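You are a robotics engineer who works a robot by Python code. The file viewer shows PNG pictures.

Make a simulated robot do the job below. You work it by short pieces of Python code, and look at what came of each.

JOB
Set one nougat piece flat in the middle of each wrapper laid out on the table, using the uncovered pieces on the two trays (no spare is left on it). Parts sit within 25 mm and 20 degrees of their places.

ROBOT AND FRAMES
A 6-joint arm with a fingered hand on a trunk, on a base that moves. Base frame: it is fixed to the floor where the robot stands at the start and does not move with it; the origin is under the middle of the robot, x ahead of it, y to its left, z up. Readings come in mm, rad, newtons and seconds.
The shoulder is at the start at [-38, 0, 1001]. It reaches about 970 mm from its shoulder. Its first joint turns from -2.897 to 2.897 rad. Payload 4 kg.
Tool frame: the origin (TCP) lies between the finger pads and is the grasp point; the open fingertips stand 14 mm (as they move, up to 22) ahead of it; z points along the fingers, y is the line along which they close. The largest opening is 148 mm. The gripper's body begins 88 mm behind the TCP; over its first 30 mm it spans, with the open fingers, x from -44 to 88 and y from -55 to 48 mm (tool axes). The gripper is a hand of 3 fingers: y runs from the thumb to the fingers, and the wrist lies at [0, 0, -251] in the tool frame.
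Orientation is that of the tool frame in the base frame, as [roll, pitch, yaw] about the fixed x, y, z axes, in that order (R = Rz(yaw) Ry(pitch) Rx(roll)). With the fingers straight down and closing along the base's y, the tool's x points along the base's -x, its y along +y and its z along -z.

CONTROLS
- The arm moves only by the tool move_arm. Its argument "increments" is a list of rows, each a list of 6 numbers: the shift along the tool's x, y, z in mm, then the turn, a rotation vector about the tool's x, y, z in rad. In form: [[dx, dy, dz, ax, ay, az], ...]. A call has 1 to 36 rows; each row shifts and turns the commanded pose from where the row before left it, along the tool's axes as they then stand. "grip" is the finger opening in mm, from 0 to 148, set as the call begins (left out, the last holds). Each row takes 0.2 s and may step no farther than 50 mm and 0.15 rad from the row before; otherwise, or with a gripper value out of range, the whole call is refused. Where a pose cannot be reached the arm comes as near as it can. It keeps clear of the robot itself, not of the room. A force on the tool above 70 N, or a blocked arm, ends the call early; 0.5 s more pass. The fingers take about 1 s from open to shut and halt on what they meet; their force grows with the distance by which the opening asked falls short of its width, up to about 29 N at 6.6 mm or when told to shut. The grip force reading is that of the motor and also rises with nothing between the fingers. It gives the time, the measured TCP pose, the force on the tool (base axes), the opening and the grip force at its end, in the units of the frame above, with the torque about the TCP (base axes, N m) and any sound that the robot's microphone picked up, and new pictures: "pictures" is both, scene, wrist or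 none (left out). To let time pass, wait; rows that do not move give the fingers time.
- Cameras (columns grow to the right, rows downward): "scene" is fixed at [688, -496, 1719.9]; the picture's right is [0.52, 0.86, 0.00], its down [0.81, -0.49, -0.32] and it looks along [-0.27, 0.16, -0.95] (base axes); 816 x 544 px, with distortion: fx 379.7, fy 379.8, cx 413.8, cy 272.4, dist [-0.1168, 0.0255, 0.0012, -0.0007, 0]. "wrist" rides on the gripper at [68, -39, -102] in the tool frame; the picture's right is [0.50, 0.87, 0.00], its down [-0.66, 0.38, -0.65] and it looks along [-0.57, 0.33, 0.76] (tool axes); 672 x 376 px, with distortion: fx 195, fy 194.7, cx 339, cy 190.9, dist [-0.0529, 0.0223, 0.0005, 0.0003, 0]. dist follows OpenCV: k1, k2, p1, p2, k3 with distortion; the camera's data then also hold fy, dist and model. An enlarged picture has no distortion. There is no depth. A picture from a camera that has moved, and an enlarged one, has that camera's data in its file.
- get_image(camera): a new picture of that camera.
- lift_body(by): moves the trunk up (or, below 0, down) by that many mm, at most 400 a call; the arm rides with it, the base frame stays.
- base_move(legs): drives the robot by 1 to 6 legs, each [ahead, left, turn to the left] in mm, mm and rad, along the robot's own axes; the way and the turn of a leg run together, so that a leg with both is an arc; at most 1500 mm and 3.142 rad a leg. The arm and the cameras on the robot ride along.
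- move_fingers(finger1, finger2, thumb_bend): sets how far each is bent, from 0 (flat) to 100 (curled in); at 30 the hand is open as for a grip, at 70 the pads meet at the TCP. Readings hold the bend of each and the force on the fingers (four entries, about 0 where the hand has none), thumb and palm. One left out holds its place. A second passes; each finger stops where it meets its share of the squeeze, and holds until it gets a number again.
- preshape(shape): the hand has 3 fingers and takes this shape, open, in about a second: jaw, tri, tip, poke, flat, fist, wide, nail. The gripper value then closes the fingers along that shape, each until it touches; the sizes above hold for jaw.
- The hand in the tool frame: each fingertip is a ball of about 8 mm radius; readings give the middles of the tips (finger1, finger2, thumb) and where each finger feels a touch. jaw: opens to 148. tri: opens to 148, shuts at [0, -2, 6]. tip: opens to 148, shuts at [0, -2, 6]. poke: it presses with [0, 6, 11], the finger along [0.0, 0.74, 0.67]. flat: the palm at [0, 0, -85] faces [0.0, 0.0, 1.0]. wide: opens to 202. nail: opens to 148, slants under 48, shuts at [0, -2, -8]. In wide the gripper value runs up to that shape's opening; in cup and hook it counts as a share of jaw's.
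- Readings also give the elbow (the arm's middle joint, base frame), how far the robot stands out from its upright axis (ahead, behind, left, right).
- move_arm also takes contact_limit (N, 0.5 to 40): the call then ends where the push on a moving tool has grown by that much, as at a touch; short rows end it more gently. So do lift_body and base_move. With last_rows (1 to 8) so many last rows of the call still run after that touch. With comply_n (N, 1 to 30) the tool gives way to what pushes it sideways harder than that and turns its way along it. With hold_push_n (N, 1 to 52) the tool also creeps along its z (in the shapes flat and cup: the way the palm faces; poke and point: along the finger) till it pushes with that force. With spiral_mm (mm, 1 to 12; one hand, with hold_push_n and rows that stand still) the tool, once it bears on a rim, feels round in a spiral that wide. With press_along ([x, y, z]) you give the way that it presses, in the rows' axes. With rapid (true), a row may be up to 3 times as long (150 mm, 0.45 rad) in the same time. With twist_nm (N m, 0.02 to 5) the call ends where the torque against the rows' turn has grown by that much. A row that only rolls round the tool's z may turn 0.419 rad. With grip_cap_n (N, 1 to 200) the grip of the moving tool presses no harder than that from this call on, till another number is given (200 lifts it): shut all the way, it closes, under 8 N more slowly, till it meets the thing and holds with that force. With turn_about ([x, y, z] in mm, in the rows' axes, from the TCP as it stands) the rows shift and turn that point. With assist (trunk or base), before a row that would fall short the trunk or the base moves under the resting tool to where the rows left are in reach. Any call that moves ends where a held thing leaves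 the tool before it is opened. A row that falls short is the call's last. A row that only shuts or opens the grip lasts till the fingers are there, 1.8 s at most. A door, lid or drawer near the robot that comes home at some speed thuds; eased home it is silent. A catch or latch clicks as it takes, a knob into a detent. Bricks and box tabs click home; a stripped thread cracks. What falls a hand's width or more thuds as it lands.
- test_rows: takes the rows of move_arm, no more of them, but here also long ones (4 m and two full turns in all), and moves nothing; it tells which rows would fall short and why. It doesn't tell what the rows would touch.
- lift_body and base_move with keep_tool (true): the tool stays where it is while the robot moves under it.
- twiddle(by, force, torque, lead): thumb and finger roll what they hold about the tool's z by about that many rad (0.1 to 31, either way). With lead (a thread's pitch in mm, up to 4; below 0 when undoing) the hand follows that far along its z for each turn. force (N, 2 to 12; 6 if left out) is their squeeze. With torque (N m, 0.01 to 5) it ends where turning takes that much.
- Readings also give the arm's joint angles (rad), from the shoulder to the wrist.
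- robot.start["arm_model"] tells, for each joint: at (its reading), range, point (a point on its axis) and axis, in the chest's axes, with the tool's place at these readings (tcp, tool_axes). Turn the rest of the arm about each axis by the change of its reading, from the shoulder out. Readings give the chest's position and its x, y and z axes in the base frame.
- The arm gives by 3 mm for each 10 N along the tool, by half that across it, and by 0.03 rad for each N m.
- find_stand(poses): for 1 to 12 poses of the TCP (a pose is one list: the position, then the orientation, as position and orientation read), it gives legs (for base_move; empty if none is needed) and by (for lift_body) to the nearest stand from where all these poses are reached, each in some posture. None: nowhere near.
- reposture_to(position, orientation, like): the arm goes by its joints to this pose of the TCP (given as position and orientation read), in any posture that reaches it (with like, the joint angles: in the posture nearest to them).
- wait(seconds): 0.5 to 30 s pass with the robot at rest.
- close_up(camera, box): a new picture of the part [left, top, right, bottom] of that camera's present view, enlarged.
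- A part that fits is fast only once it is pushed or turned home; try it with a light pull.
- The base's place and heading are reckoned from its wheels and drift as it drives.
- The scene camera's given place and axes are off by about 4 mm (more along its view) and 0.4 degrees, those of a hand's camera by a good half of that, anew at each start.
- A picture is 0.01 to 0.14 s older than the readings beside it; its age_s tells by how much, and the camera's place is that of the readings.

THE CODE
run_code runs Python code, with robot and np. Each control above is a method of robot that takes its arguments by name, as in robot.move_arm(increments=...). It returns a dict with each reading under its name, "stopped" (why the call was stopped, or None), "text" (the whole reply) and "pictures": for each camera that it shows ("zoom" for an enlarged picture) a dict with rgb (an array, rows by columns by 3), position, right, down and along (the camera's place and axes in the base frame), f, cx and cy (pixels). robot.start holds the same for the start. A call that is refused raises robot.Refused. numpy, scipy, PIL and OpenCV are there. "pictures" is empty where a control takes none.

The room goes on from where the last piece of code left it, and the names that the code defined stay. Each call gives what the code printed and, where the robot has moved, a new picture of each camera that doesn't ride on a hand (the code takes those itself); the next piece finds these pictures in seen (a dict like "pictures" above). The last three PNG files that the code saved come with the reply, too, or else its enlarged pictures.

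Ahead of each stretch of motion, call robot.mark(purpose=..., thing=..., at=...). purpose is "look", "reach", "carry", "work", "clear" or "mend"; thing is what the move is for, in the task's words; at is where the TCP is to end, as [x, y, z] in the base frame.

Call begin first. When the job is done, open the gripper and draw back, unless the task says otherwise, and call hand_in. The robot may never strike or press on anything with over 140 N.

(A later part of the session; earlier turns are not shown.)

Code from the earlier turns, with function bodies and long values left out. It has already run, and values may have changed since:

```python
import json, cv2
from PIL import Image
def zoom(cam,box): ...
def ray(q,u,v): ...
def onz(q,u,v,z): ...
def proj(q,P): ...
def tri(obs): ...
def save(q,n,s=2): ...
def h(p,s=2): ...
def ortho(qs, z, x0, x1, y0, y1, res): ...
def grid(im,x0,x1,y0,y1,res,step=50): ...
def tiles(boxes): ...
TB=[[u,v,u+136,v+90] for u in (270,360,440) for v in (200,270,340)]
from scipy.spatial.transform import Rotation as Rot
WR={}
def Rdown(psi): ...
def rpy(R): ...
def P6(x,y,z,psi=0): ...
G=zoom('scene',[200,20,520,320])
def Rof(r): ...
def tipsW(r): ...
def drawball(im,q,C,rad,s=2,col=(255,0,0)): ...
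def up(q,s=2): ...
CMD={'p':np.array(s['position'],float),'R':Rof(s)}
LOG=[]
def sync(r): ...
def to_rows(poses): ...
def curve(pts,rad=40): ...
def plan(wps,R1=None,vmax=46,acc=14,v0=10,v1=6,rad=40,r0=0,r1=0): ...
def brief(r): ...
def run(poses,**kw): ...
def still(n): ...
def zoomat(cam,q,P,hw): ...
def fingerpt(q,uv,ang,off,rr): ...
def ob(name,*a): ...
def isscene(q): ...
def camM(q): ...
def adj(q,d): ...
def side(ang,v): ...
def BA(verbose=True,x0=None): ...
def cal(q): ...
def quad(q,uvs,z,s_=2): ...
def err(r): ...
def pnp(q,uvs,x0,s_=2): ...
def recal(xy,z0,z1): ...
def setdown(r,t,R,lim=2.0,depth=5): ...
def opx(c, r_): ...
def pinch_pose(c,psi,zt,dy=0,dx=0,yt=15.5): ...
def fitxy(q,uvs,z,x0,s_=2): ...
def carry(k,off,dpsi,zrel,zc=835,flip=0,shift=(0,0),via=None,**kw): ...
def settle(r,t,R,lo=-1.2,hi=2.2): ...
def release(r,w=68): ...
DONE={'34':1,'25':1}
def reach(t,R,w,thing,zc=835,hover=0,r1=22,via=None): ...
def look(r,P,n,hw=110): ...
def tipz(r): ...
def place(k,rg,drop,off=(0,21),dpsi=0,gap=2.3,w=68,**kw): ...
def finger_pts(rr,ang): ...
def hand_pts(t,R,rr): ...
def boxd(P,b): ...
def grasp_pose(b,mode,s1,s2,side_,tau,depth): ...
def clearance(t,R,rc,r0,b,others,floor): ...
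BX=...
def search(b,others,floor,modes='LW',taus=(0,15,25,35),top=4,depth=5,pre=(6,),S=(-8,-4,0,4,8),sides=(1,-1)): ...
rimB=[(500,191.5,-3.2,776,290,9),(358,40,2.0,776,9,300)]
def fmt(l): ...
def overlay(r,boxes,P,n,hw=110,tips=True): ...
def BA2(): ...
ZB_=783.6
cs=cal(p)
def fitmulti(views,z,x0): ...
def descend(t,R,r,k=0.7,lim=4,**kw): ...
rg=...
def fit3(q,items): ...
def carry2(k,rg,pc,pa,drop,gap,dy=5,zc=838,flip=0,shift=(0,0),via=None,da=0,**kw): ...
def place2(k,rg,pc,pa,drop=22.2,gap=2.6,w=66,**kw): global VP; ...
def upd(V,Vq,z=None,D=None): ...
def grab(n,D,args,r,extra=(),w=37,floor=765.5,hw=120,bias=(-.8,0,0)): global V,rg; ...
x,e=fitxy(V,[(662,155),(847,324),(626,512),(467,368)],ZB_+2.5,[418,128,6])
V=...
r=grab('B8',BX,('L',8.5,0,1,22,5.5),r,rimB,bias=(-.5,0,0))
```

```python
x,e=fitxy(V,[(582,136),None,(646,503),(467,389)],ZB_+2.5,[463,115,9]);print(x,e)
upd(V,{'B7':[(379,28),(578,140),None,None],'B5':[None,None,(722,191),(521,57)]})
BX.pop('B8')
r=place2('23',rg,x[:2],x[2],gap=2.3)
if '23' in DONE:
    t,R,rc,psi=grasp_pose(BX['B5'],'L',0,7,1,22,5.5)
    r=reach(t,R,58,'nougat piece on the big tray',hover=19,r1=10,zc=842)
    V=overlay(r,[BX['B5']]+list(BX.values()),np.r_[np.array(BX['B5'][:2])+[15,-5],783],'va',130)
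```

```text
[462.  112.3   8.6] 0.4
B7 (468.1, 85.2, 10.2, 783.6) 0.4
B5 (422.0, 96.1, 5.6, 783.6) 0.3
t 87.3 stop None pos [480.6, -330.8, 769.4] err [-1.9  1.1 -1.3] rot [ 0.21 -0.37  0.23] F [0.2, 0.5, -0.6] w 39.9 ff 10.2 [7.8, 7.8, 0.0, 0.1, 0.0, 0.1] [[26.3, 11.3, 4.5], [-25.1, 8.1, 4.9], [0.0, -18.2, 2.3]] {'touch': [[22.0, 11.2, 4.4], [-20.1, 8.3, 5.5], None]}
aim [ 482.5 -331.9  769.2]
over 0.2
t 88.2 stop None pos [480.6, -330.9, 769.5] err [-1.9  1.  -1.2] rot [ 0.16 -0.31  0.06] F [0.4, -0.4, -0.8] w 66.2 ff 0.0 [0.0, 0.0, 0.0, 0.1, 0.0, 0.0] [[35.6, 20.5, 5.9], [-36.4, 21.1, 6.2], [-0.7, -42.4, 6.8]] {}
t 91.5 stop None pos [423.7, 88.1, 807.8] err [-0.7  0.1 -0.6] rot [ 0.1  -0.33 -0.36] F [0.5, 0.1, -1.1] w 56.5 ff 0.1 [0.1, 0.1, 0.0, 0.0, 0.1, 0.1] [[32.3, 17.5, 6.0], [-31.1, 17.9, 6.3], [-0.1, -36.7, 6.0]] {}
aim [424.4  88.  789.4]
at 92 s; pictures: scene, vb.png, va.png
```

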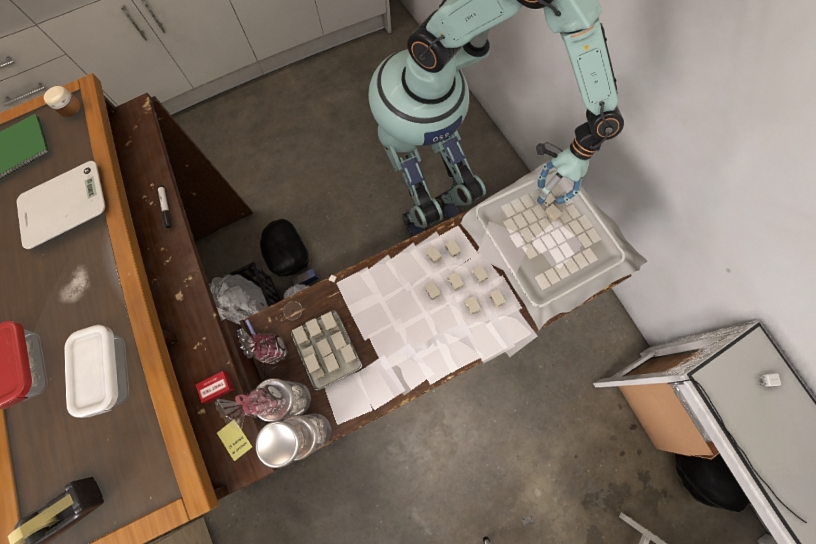

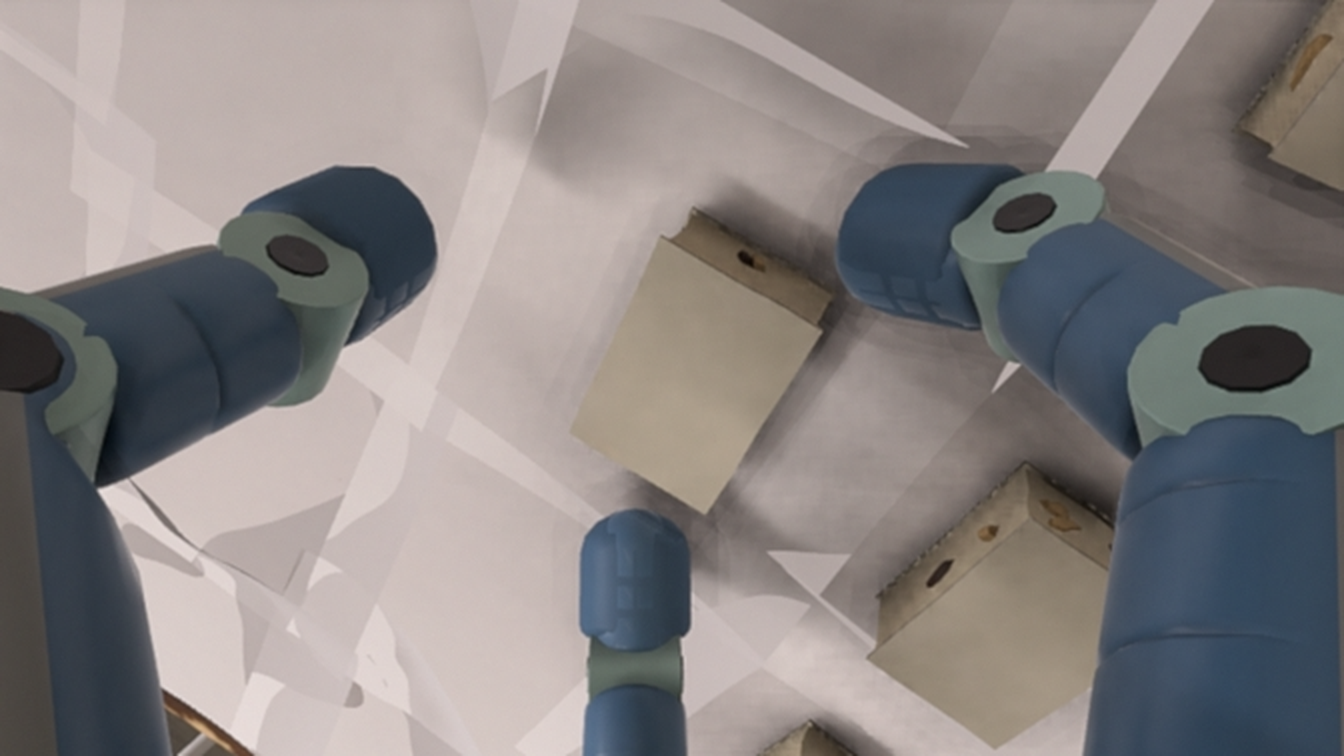

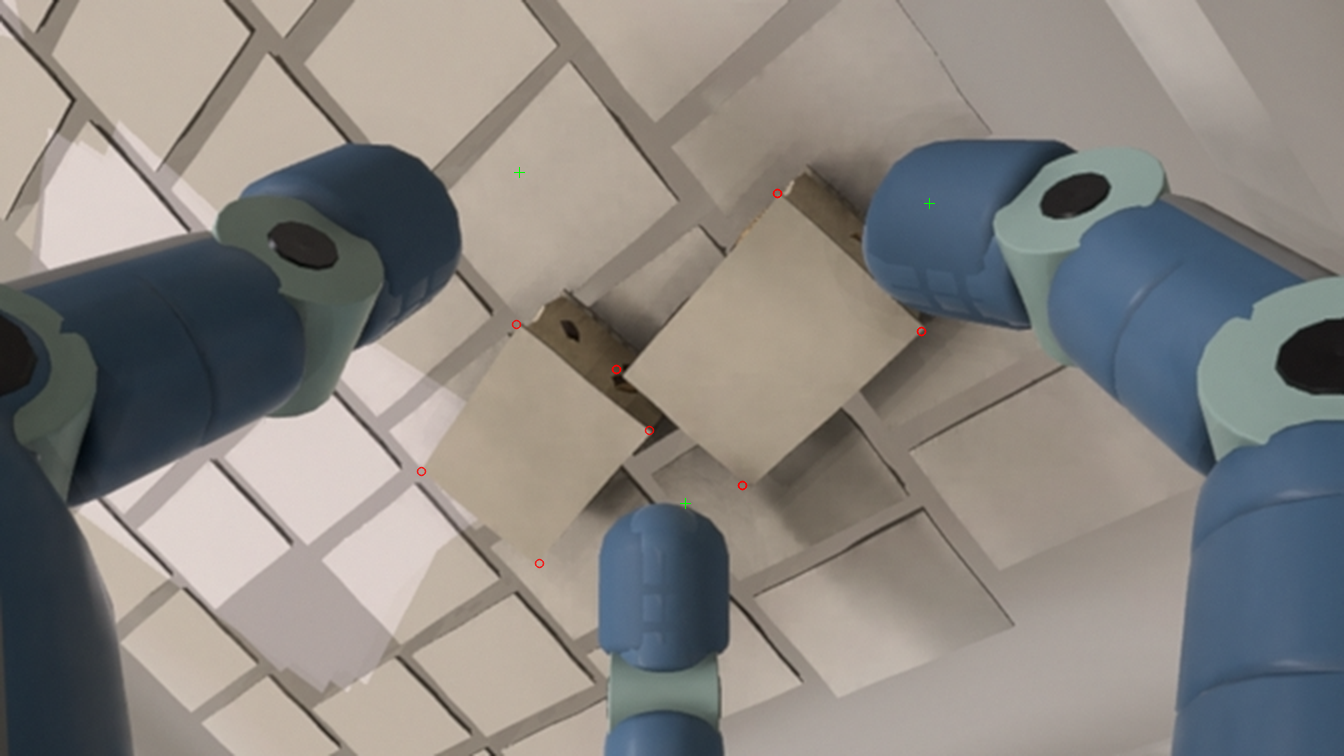

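```python
upd(V,{'B5':[(783,194),(925,330),(750,486),(623,374)],'B7':[(524,325),(654,432),(543,564),(424,471)]})
r=grab('B5',BX,('L',-1,7,1,22,5.5),r,rimB,bias=(-.5,0,0))
```

```text
B5 (421.4, 96.8, 6.6, 783.6) 0.3
B7 (467.5, 85.9, 9.7, 783.6) 0.3
[424.2  88.3 789.4] 30.5 15.3 clear 2.7
t 92.8 stop None pos [424.0, 87.1, 788.7] err [-0.2 -1.1 -1.1] rot [ 0.13 -0.38 -0.08] F [0.4, -0.2, -0.3] w 56.5 ff 0.0 [0.0, 0.0, 0.0, 0.0, 0.0, 0.1] [[32.3, 17.5, 6.0], [-31.1, 17.9, 6.3], [-0.1, -36.7, 6.0]] {}
off aim [ 0.3 -1.2 -0.7]
t 94.1 stop None pos [424.1, 87.1, 788.8] err [-0.1 -1.1 -1. ] rot [ 0.13 -0.38 -0.08] F [-0.6, -0.1, -0.4] w 38.8 ff 0.1 [4.4, 4.4, 0.0, 0.0, 0.0, 0.0] [[25.6, 9.1, 5.3], [-26.5, 11.2, 4.2], [0.5, -19.9, 3.5]] {'touch': [[20.0, 10.0, 4.2], [-21.3, 11.7, 5.2], None]}
at 94 s; pictures: scene, va.png, vb.png
```

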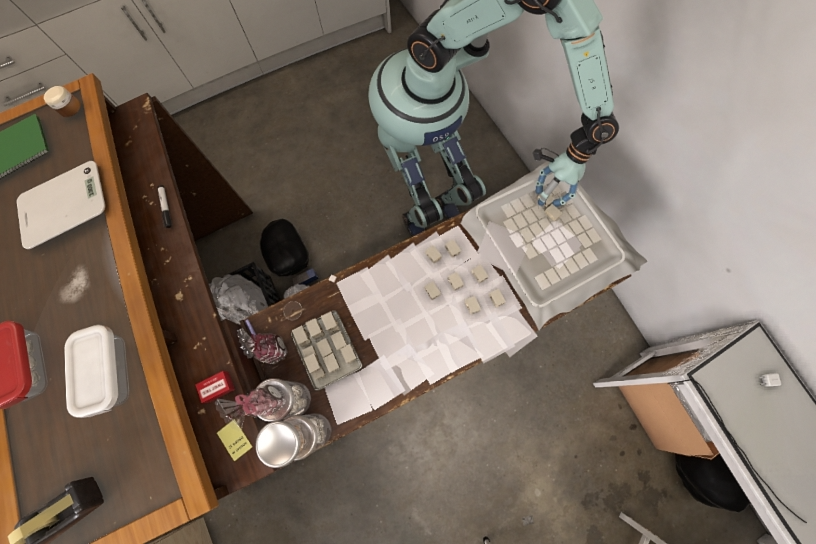

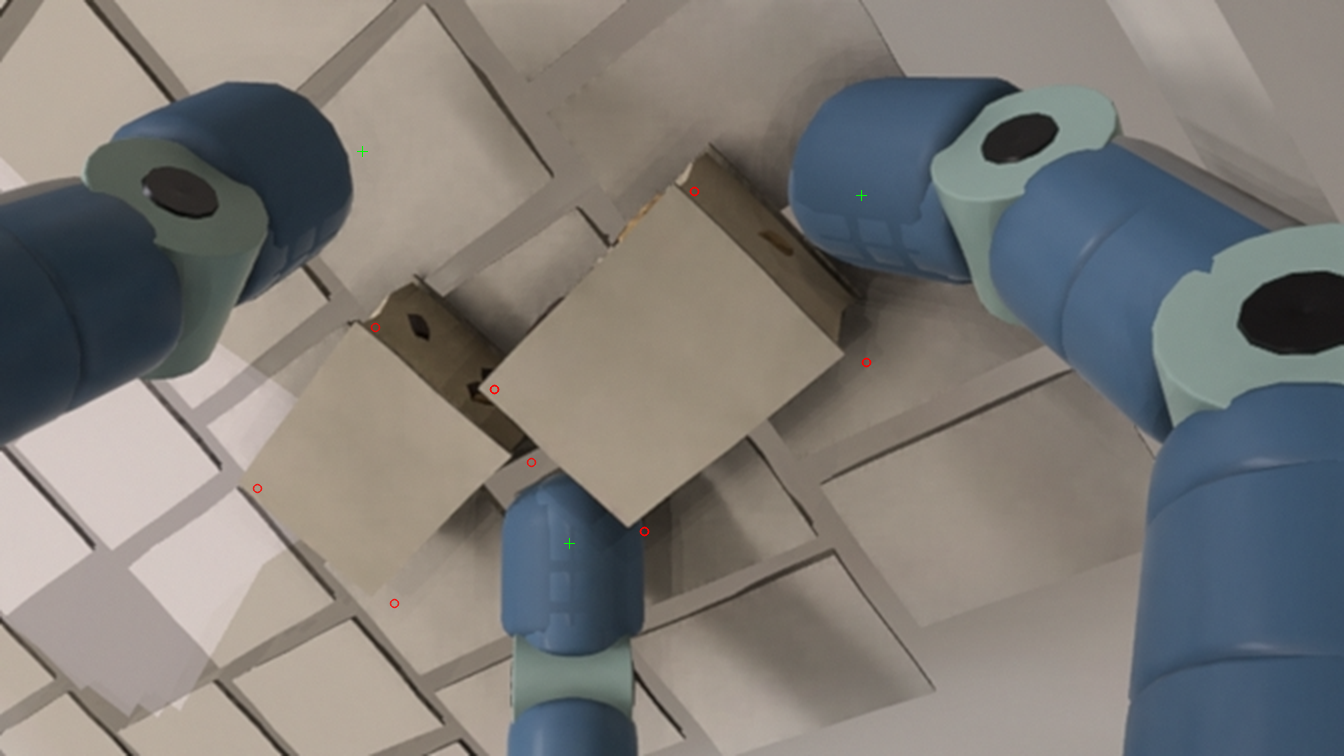

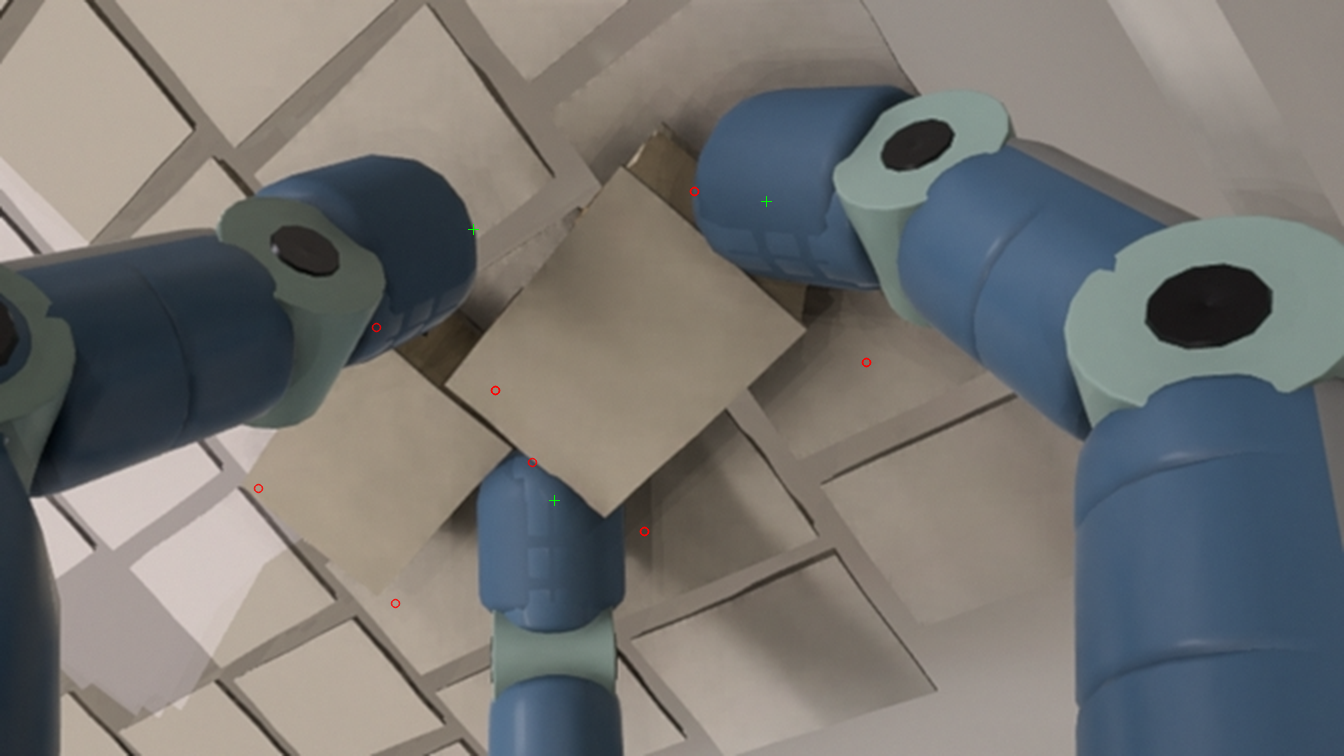

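```python
x,e=fitxy(V,[(622,167),(807,329),(605,518),(444,383)],ZB_+2.5,[421,90,6]);print(x,e)
BX.pop('B5');BX['B7']=(468.3,84.6,9.9,ZB_)
r=place2('13',rg,x[:2],x[2],gap=3.0)
if '13' in DONE:
    t,R,rc,psi=grasp_pose(BX['B7'],'L',0,0,1,15,5.5)
    r=reach(t,R,None,'nougat piece on the big tray',hover=1.5,r1=22,zc=842)
    V=overlay(r,[BX['B7']],np.r_[BX['B7'][:2],783],'va',130)
    if not r['stopped'] and np.abs(np.array(r['position'])-t).max()<3:
        r=run(still(1),grip=37,pictures='wrist');rg=r;V=overlay(r,[BX['B7']],np.r_[BX['B7'][:2],783],'vc',130)
```

```text
[424.2  90.5  10.2] 0.2
t 98.0 stop None pos [392.4, -345.9, 769.1] err [-1.1  1.6 -2. ] rot [ 0.05 -0.17  0.05] F [0.0, 1.2, 0.3] w 37.9 ff 0.1 [14.2, 14.2, 0.1, 0.1, 0.0, 0.0] [[24.7, 12.6, 5.7], [-25.5, 14.1, 6.3], [-0.2, -26.7, 5.9]] {'touch': [[20.2, 12.7, 7.5], [-21.3, 14.9, 5.9], None]}
aim [ 393.5 -347.5  769.6]
over -2.9
t 98.8 stop None pos [392.6, -347.2, 772.6] err [-0.9  0.3 -2.2] rot [-0.01 -0.12  0.23] F [0.0, 0.7, 1.0] w 37.9 ff 0.0 [16.5, 16.5, 0.0, 0.0, 0.1, 0.0] [[24.7, 12.6, 5.7], [-25.5, 14.8, 6.1], [-0.2, -26.7, 5.9]] {'touch': [[19.9, 13.7, 7.1], [-20.7, 13.6, 6.3], None]}
over 0.6
t 100.2 stop None pos [392.6, -347.0, 772.7] err [-0.9  0.5 -2.1] rot [ 0.06 -0.22  0.11] F [-0.2, 0.1, -1.1] w 62.5 ff 0.1 [1.1, 1.1, 0.0, 0.1, 0.0, 0.0] [[27.2, 23.5, 3.6], [-27.2, 23.9, 3.9], [0.0, -40.8, 5.5]] {'touch': [[19.7, 23.7, 5.0], [-20.6, 25.4, 4.0], None]}
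t 103.7 stop None pos [471.0, 70.9, 789.9] err [ 0.5 -0.9  0.6] rot [-0.14 -0.14 -0.3 ] F [-0.8, -0.1, -0.3] w 64.3 ff 0.1 [0.0, 0.0, 0.0, 0.0, 0.1, 0.0] [[35.4, 20.4, 6.4], [-36.2, 20.0, 5.5], [0.0, -40.8, 5.5]] {}
aim [470.5  71.8 787.8]
t 108.8 stop None pos [470.8, 70.7, 790.1] err [ 0.3 -1.1  0.8] rot [-0.14 -0.14 -0.24] F [0.3, 0.9, -0.9] w 42.1 ff 9.9 [8.2, 8.1, 0.0, 0.1, 0.0, 0.0] [[25.8, 10.4, 5.7], [-25.0, 9.1, 5.0], [0.6, -21.4, 2.1]] {'touch': [[20.9, 10.2, 5.4], [-20.0, 8.8, 4.7], None]}
at 109 s; pictures: scene, vb.png, va.png, vc.png
```

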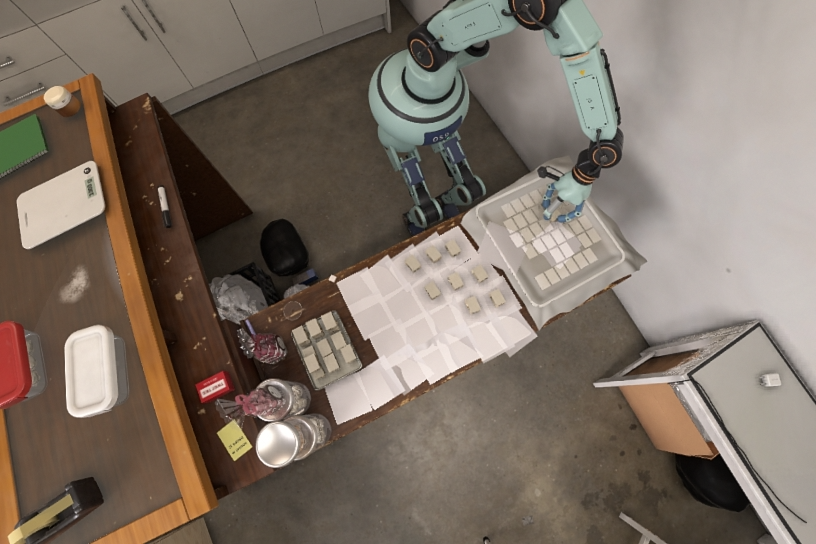

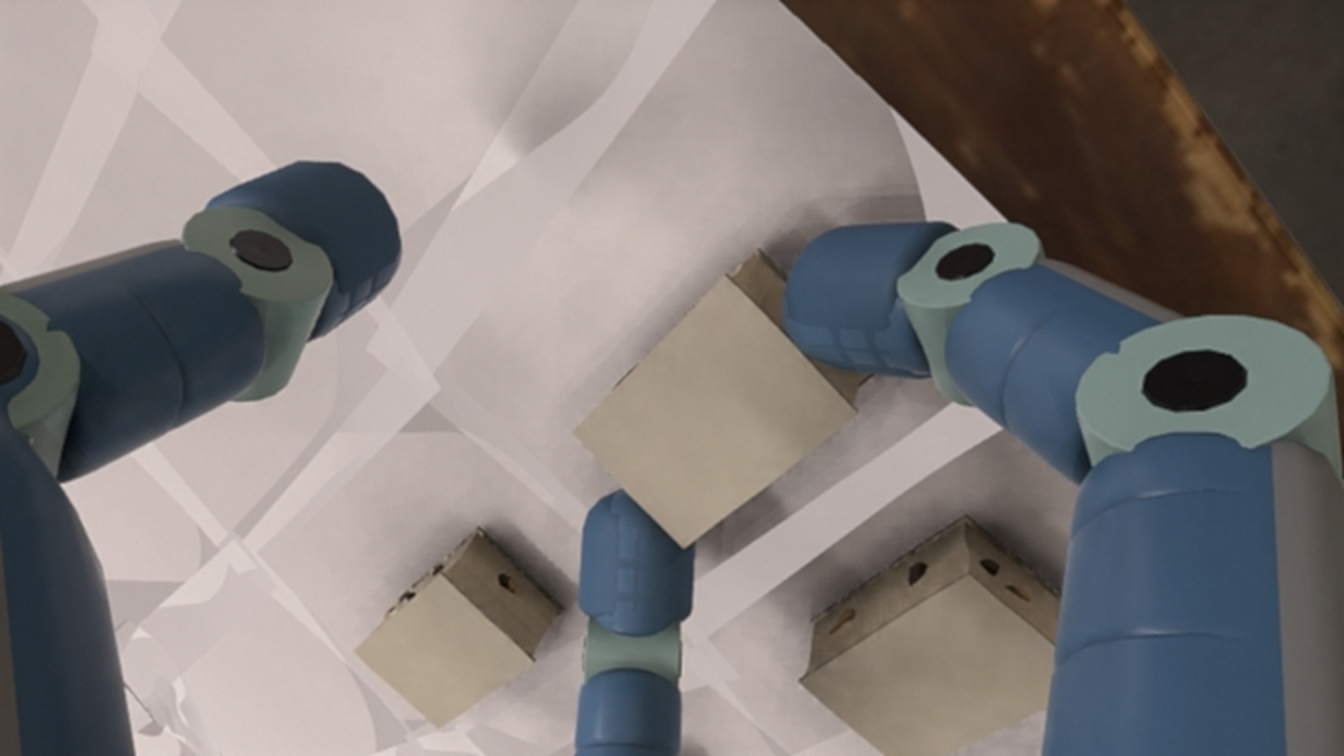

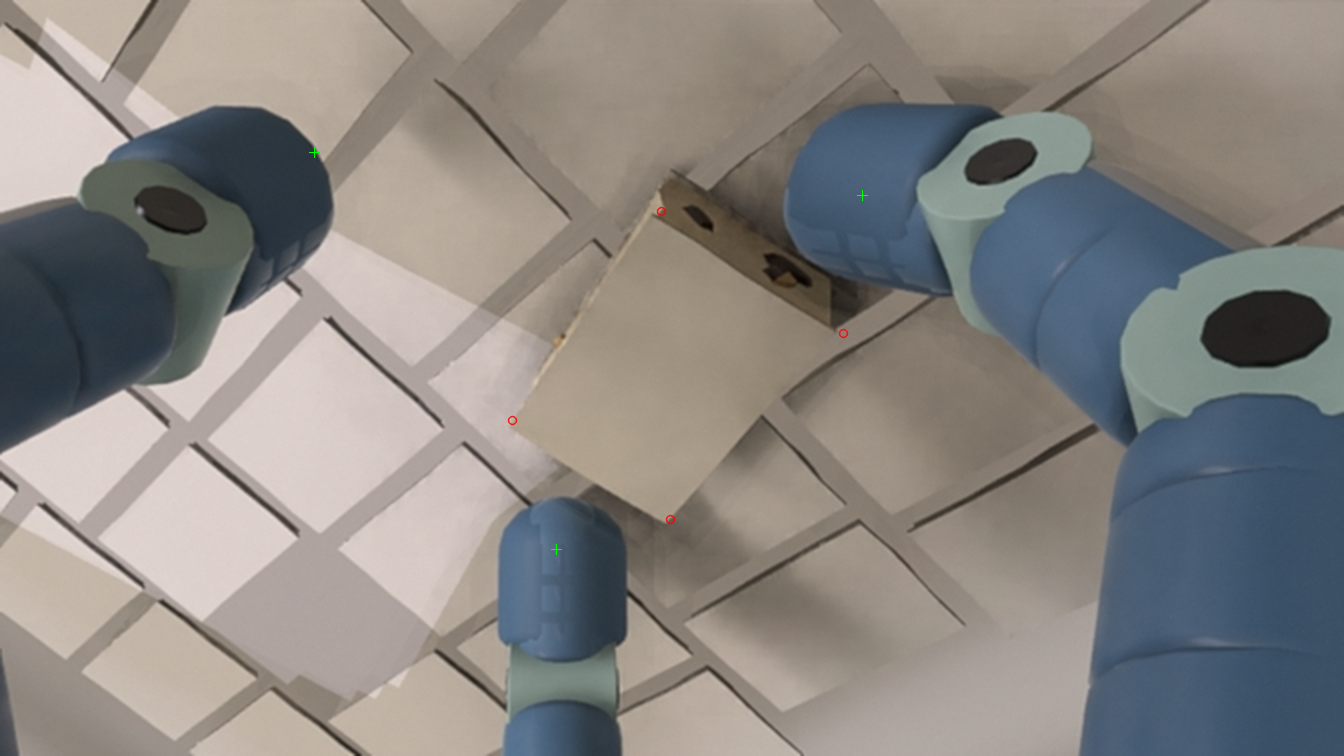

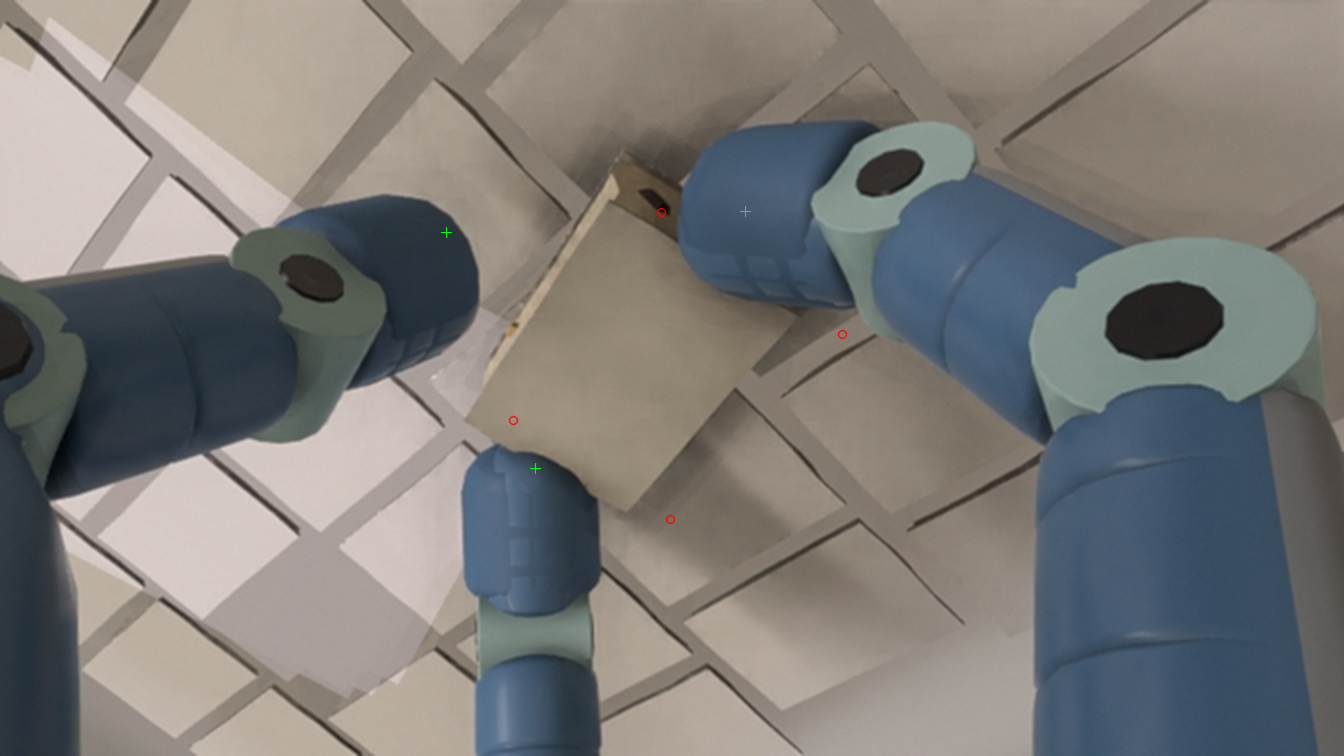

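```python
def tablemap(n='o1',z=760.5,ext=(310,740,-720,-100,0.4),marks=True):
    T=[cal(q) for q in tiles(TB)];o=ortho(T,z,*ext);im=grid(o,*ext)
    if marks:
        for k,(c,a,_) in WR.items():
            P=onz(cs,*proj(cs,np.r_[c,z]),z);u=(int((c[1]-ext[2])/ext[4]),int((c[0]-ext[0])/ext[4]))
            cv2.drawMarker(im,u,(255,0,0),cv2.MARKER_CROSS,12,1)
    Image.fromarray(im).save(n+'.png');return o,T
o,T=tablemap()
x,e=fitxy(V,[(610,203),(800,313),(627,511),(465,420)],ZB_+2,[468,79,10]);print(x,e)
```

```text
[471.   78.9  11.2] 1.3
at 109 s; pictures: o1.png
```

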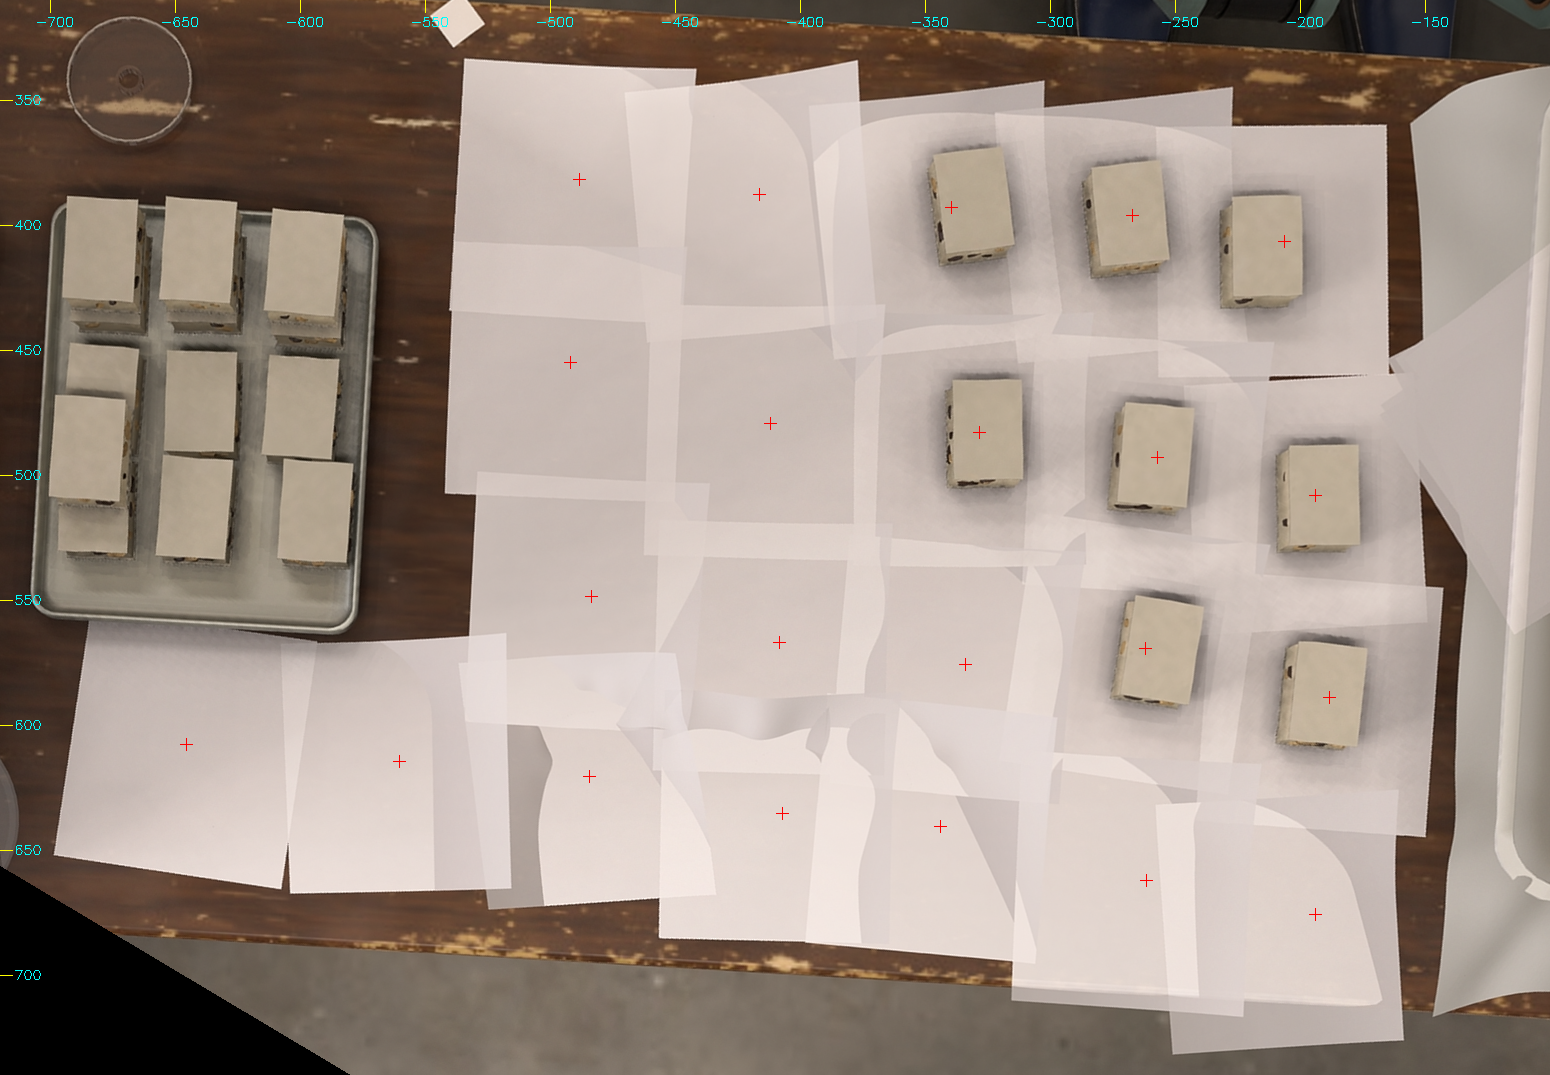

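```python
def ortho_to(c,r_,z0,z1,ext=(310,740,-720,-100,0.4)):
    P=np.array([ext[0]+ext[4]*r_,ext[2]+ext[4]*c,z0]);o_=cs['position'];return (o_+(P-o_)*(z1-o_[2])/(z0-o_[2]))[:2]
q4=np.array([ortho_to(*u,760.5,748) for u in ((1156,805),(1397,790),(1404,1040),(1172,1054))]);WR['47']=(q4.mean(0),3.0,q4);print(WR['47'][:2])
cG=cal(G)
for n,uv in (('bag right',(660,860)),('bag top',(575,740)),('blue box',(692,935)),('white bag',(665,965))):
    print(n,[onz(cG,*h(uv),z).round(0) for z in (0,120)])
pcB7,paB7=x[:2].copy(),x[2];rgB7=rg
robot.mark(purpose='carry',thing='nougat piece to its wrapper',at=[390.,-425.,770.])
p0=CMD['p'].copy()
r=run(plan([p0+[0,0,30],p0+[-25,-20,65]],v0=6,v1=10,rad=20))
print(robot.find_stand(poses=[P6(679,-203,770),P6(608,-646,770),P6(382,-488,770),P6(410,-680,790),P6(515,-683,765)])['text'])
```

```text
(array([ 678.70916601, -203.30408924]), 3.0)
bag right [array([-154., -617.,    0.]), array([ -95., -609.,  120.])]
bag top [array([-396., -643.,    0.]), array([-320., -633.,  120.])]
blue box [array([ -26., -628.,    0.]), array([  24., -619.,  120.])]
white bag [array([  -5., -681.,    0.]), array([  44., -668.,  120.])]
t 110.0 stop None pos [443.4, 51.4, 853.9] err [-2.1 -0.4 -0.4] rot [-0.01 -0.23 -0.24] F [-1.3, -0.4, 0.3] w 42.1 ff 10.3 [8.2, 8.2, 0.1, 0.0, 0.1, 0.1] [[25.8, 10.4, 5.7], [-24.7, 9.8, 3.8], [0.6, -21.4, 2.1]] {'touch': [[21.2, 10.2, 4.9], [-19.7, 8.8, 5.0], None]}
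legs: [[225.0, -225.0, 0.0]]
by: 0.0
at 110 s; pictures: scene
```

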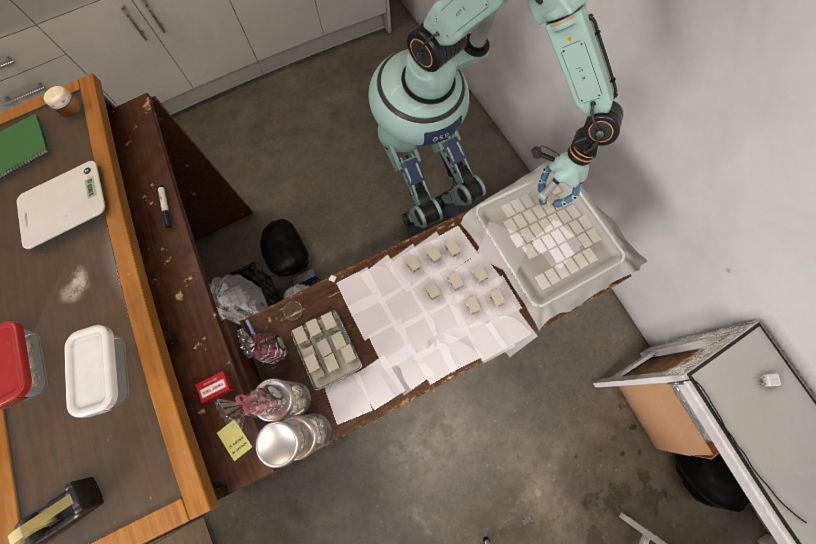

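```python
robot.mark(purpose='carry',thing='nougat piece to its wrapper',at=[679.,-215.,770.])
rb0=r
r=robot.base_move(legs=[[130,-310,0]]);LOG.append(r);print(r['text'])
sync(r)
w=robot.get_image(camera='wrist');Wn=w['pictures']['wrist'];save(Wn,'w')
```

```text
clock: 113.4
position: [576.1, -257.2, 853.3]
orientation: [-2.876, 0.004, -2.968]
force: [-0.7, 0.3, 0.0]
torque: [-0.03, -0.01, 0.01]
grip_width: 42.1
finger_force: 10.1
shape: jaw
bend: [60.0, 61.0, 60.0]
finger forces: [8.2, 8.1, 0.0, 0.0, 0.0, 0.0]
fingertips: [[25.8, 10.4, 5.7], [-24.7, 9.8, 3.8], [0.6, -21.4, 2.1]]
touch: [[21.1, 10.4, 5.3], [-19.7, 8.1, 5.3], -]
joint angles: [-0.257, 0.307, 0.0, 1.855, -0.422, 0.853, -1.197]
elbow: [304.2, -272.3, 1308.8]
trunk travel left (down, up): [-150.0, 167.0]
robot x, y, heading: [130.8, -308.7, 0.002]
stands out: [502.0, 316.0, 357.0, 260.0]
chest position: [64.5, -310.7, 1006.0]
chest axes: [[0.9806, 0.0041, -0.1958], [-0.0043, 1.0, -0.0005], [0.1958, 0.0013, 0.9806]]
at 113 s; pictures: scene, w.png
```

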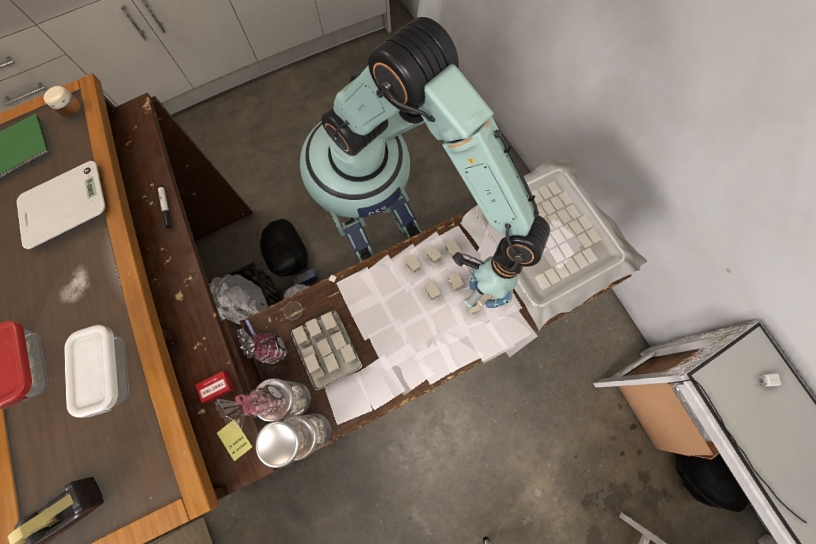

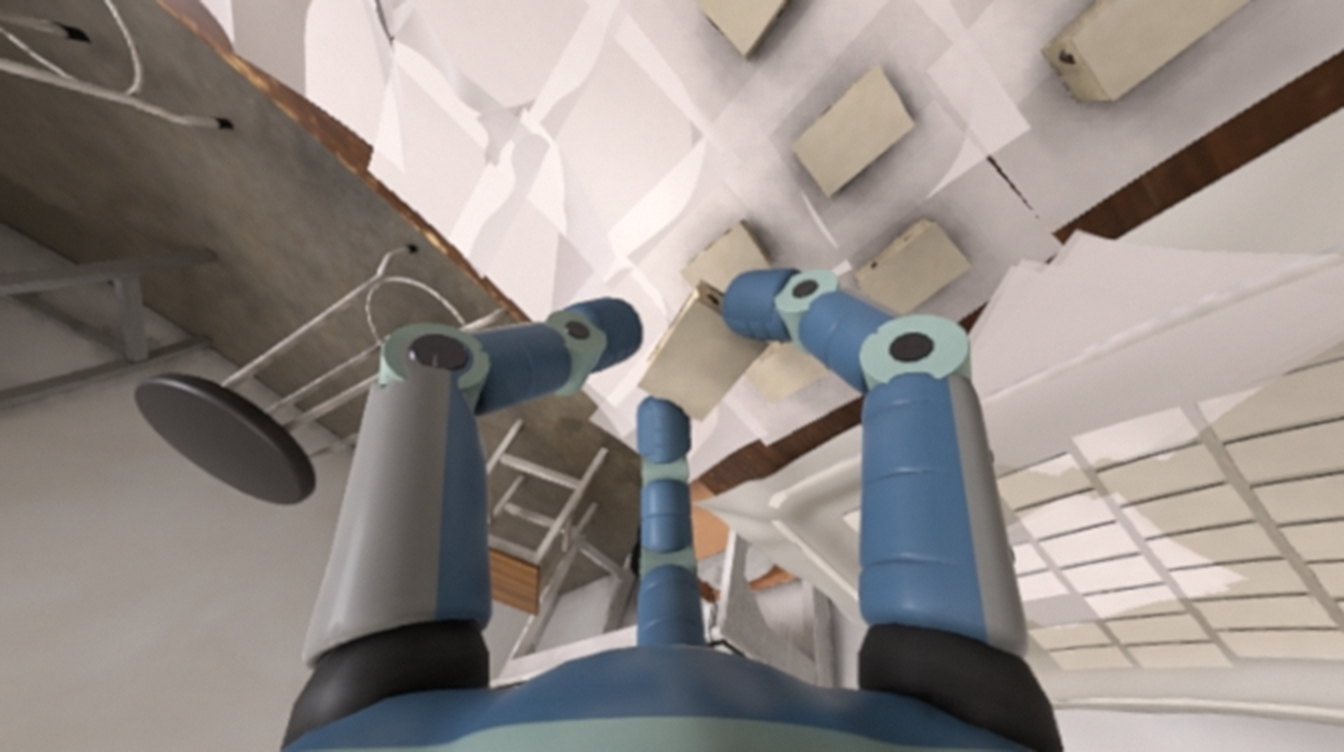

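```python
Va=zoom('wrist',[330,0,550,170]);save(Va,'va')
ext=(310,740,-720,-100,0.4)
ow=ortho([cal(Va)],760.5,*ext)
c0,c1,r0,r1=900,1450,330,800
Image.fromarray(np.hstack([o[r0:r1,c0:c1],ow[r0:r1,c0:c1]])).resize((1650,705),Image.LANCZOS).save('o1.png')
```

```text
at 113 s; pictures: va.png, o1.png
```

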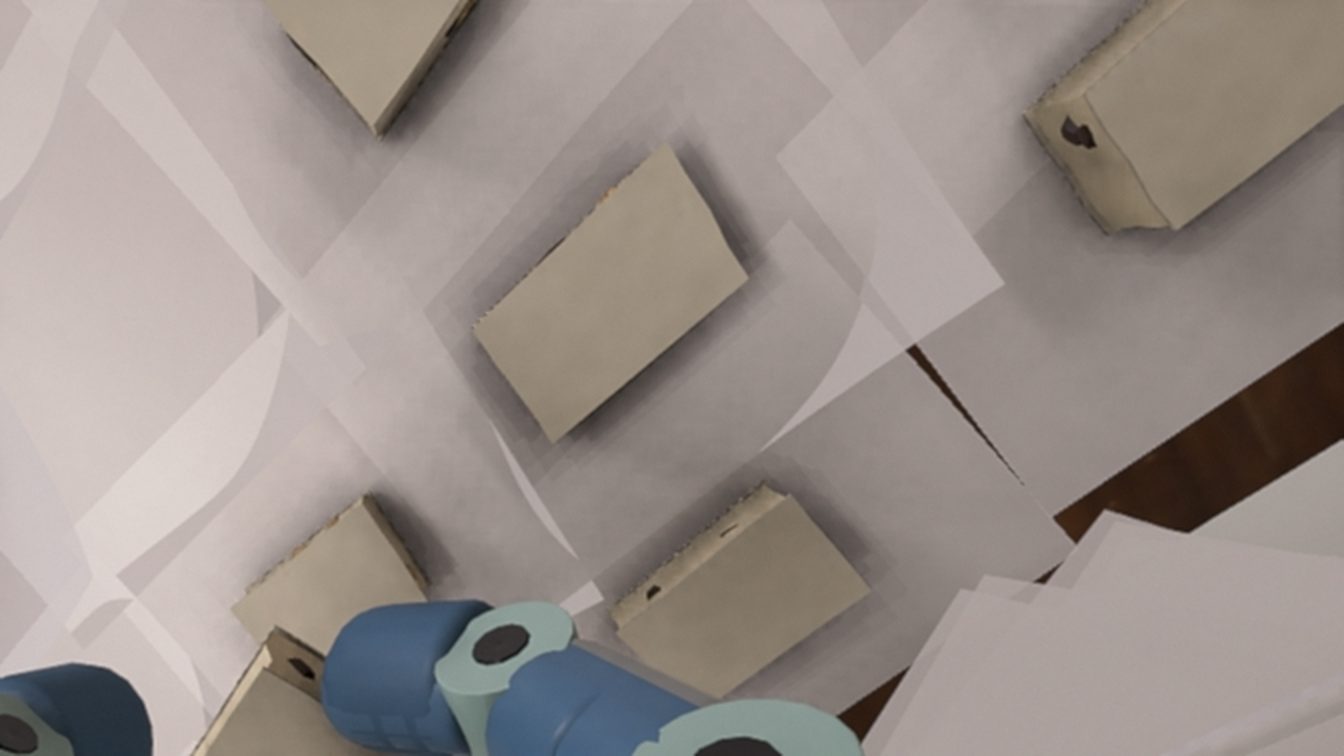

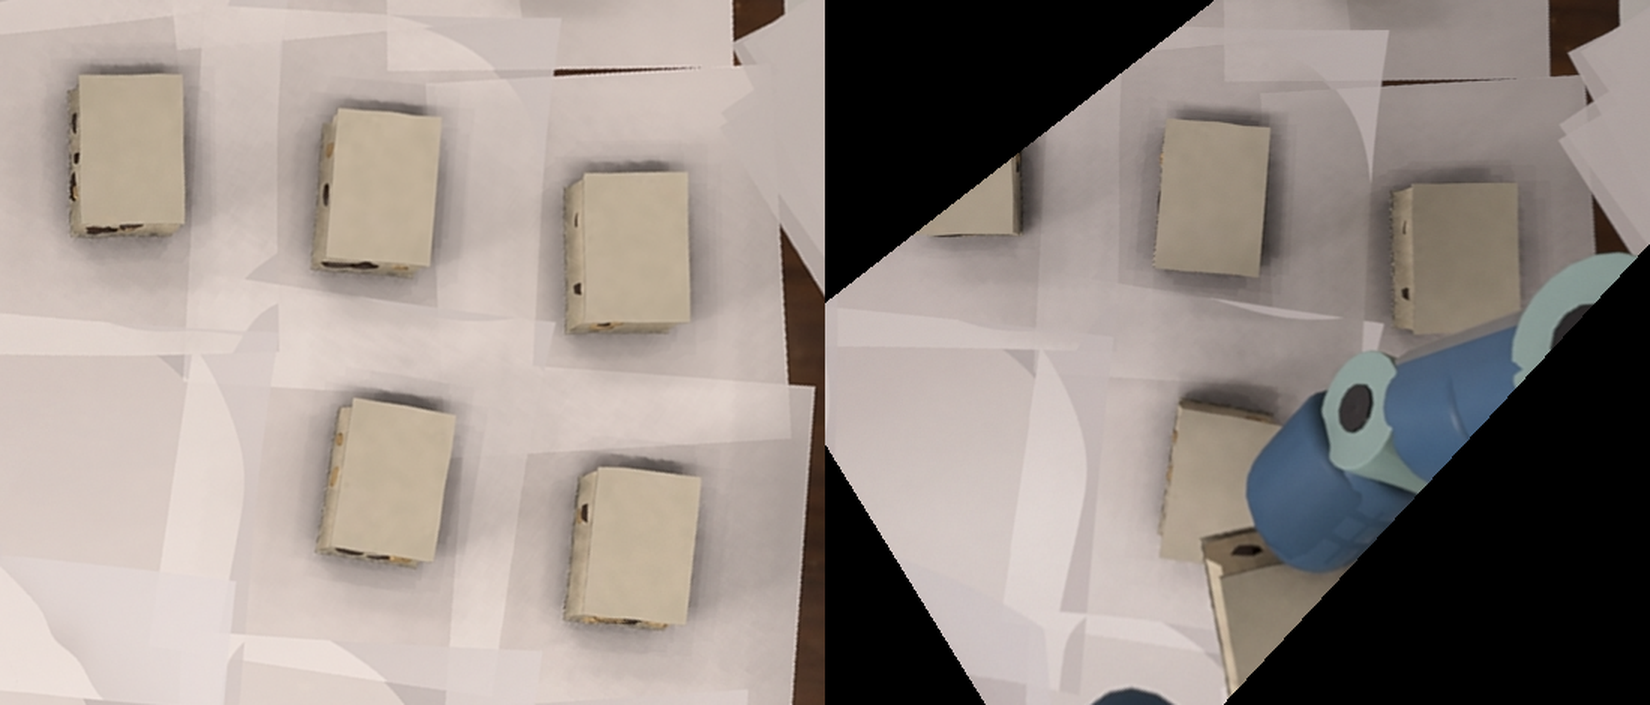

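```python
for k in WR: WR[k]=(WR[k][0]+[2.3,1],WR[k][1],WR[k][2]+[2.3,1])
def carry2(k,rg,pc,pa,drop,gap,dy=5,zc=838,flip=0,shift=(0,0),via=None,da=0,lift=True,**kw):
    c,a,_=WR[k];Rg=CMD['R'];dp=a+da-pa+flip;Z=Rot.from_euler('z',dp,degrees=True).as_matrix();R=Z@Rg
    o=np.r_[np.array(pc[:2])-np.array(rg['position'][:2]),0]+Rg@np.array([0,dy,0])*[1,1,0]
    t=np.r_[c+np.array(shift),0]-Z@o;t[2]=rg['position'][2]-drop+gap;zc_=tipz(rg)-drop+gap
    robot.mark(purpose='carry',thing='nougat piece to its wrapper',at=[float(v) for v in t])
    p0=CMD['p'];ps=plan(([np.r_[p0[:2],zc]] if lift else [])+(via or [])+[np.r_[t[:2],zc-10],t+[0,0,1.5]],R,rad=35,r0=22 if lift else 0,r1=22,v0=6,v1=3,acc=10)
    tr=robot.test_rows(increments=to_rows(ps))['text']
    assert tr.startswith('every row'),tr
    r=run(ps,pictures='wrist',**kw);print('aim',t.round(1));return r,zc_
def release(r,w=68):
    robot.mark(purpose='clear',thing='nougat piece',at=[float(v) for v in CMD['p']])
    if r['finger_force']<3: w=max(w,75)   # the squeeze has wound up: needs a wider opening
    r=run(still(1),grip=w,pictures='wrist')
    if max(r['finger forces'][:3])>.35: r=run(still(1),grip=w+10,pictures='wrist')
    return r
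r=place2('47',rgB7,pcB7,paB7,gap=2.8,lift=False,zc=825)
BX.pop('B7')
```

```text
t 115.3 stop None pos [679.7, -214.0, 771.3] err [-0.1  1.2 -0.9] rot [ 0.18 -0.11 -0.11] F [-0.3, -0.1, -0.1] w 42.1 ff 10.2 [8.2, 8.2, 0.0, 0.0, 0.0, 0.0] [[25.8, 10.4, 5.7], [-24.7, 9.8, 3.8], [0.6, -21.4, 2.1]] {'touch': [[21.0, 9.2, 5.1], [-20.2, 9.1, 5.3], None]}
aim [ 679.8 -215.2  770.7]
over 1.1
t 116.3 stop None pos [679.6, -214.0, 771.8] err [-0.2  1.2 -0.4] rot [ 0.12 -0.11  0.06] F [0.1, -0.6, 0.6] w 66.0 ff 0.0 [0.0, 0.0, 0.0, 0.1, 0.0, 0.0] [[35.7, 20.7, 5.6], [-36.6, 21.3, 6.4], [-0.6, -41.5, 5.9]] {}
at 116 s; pictures: scene, va.png, vb.png
```

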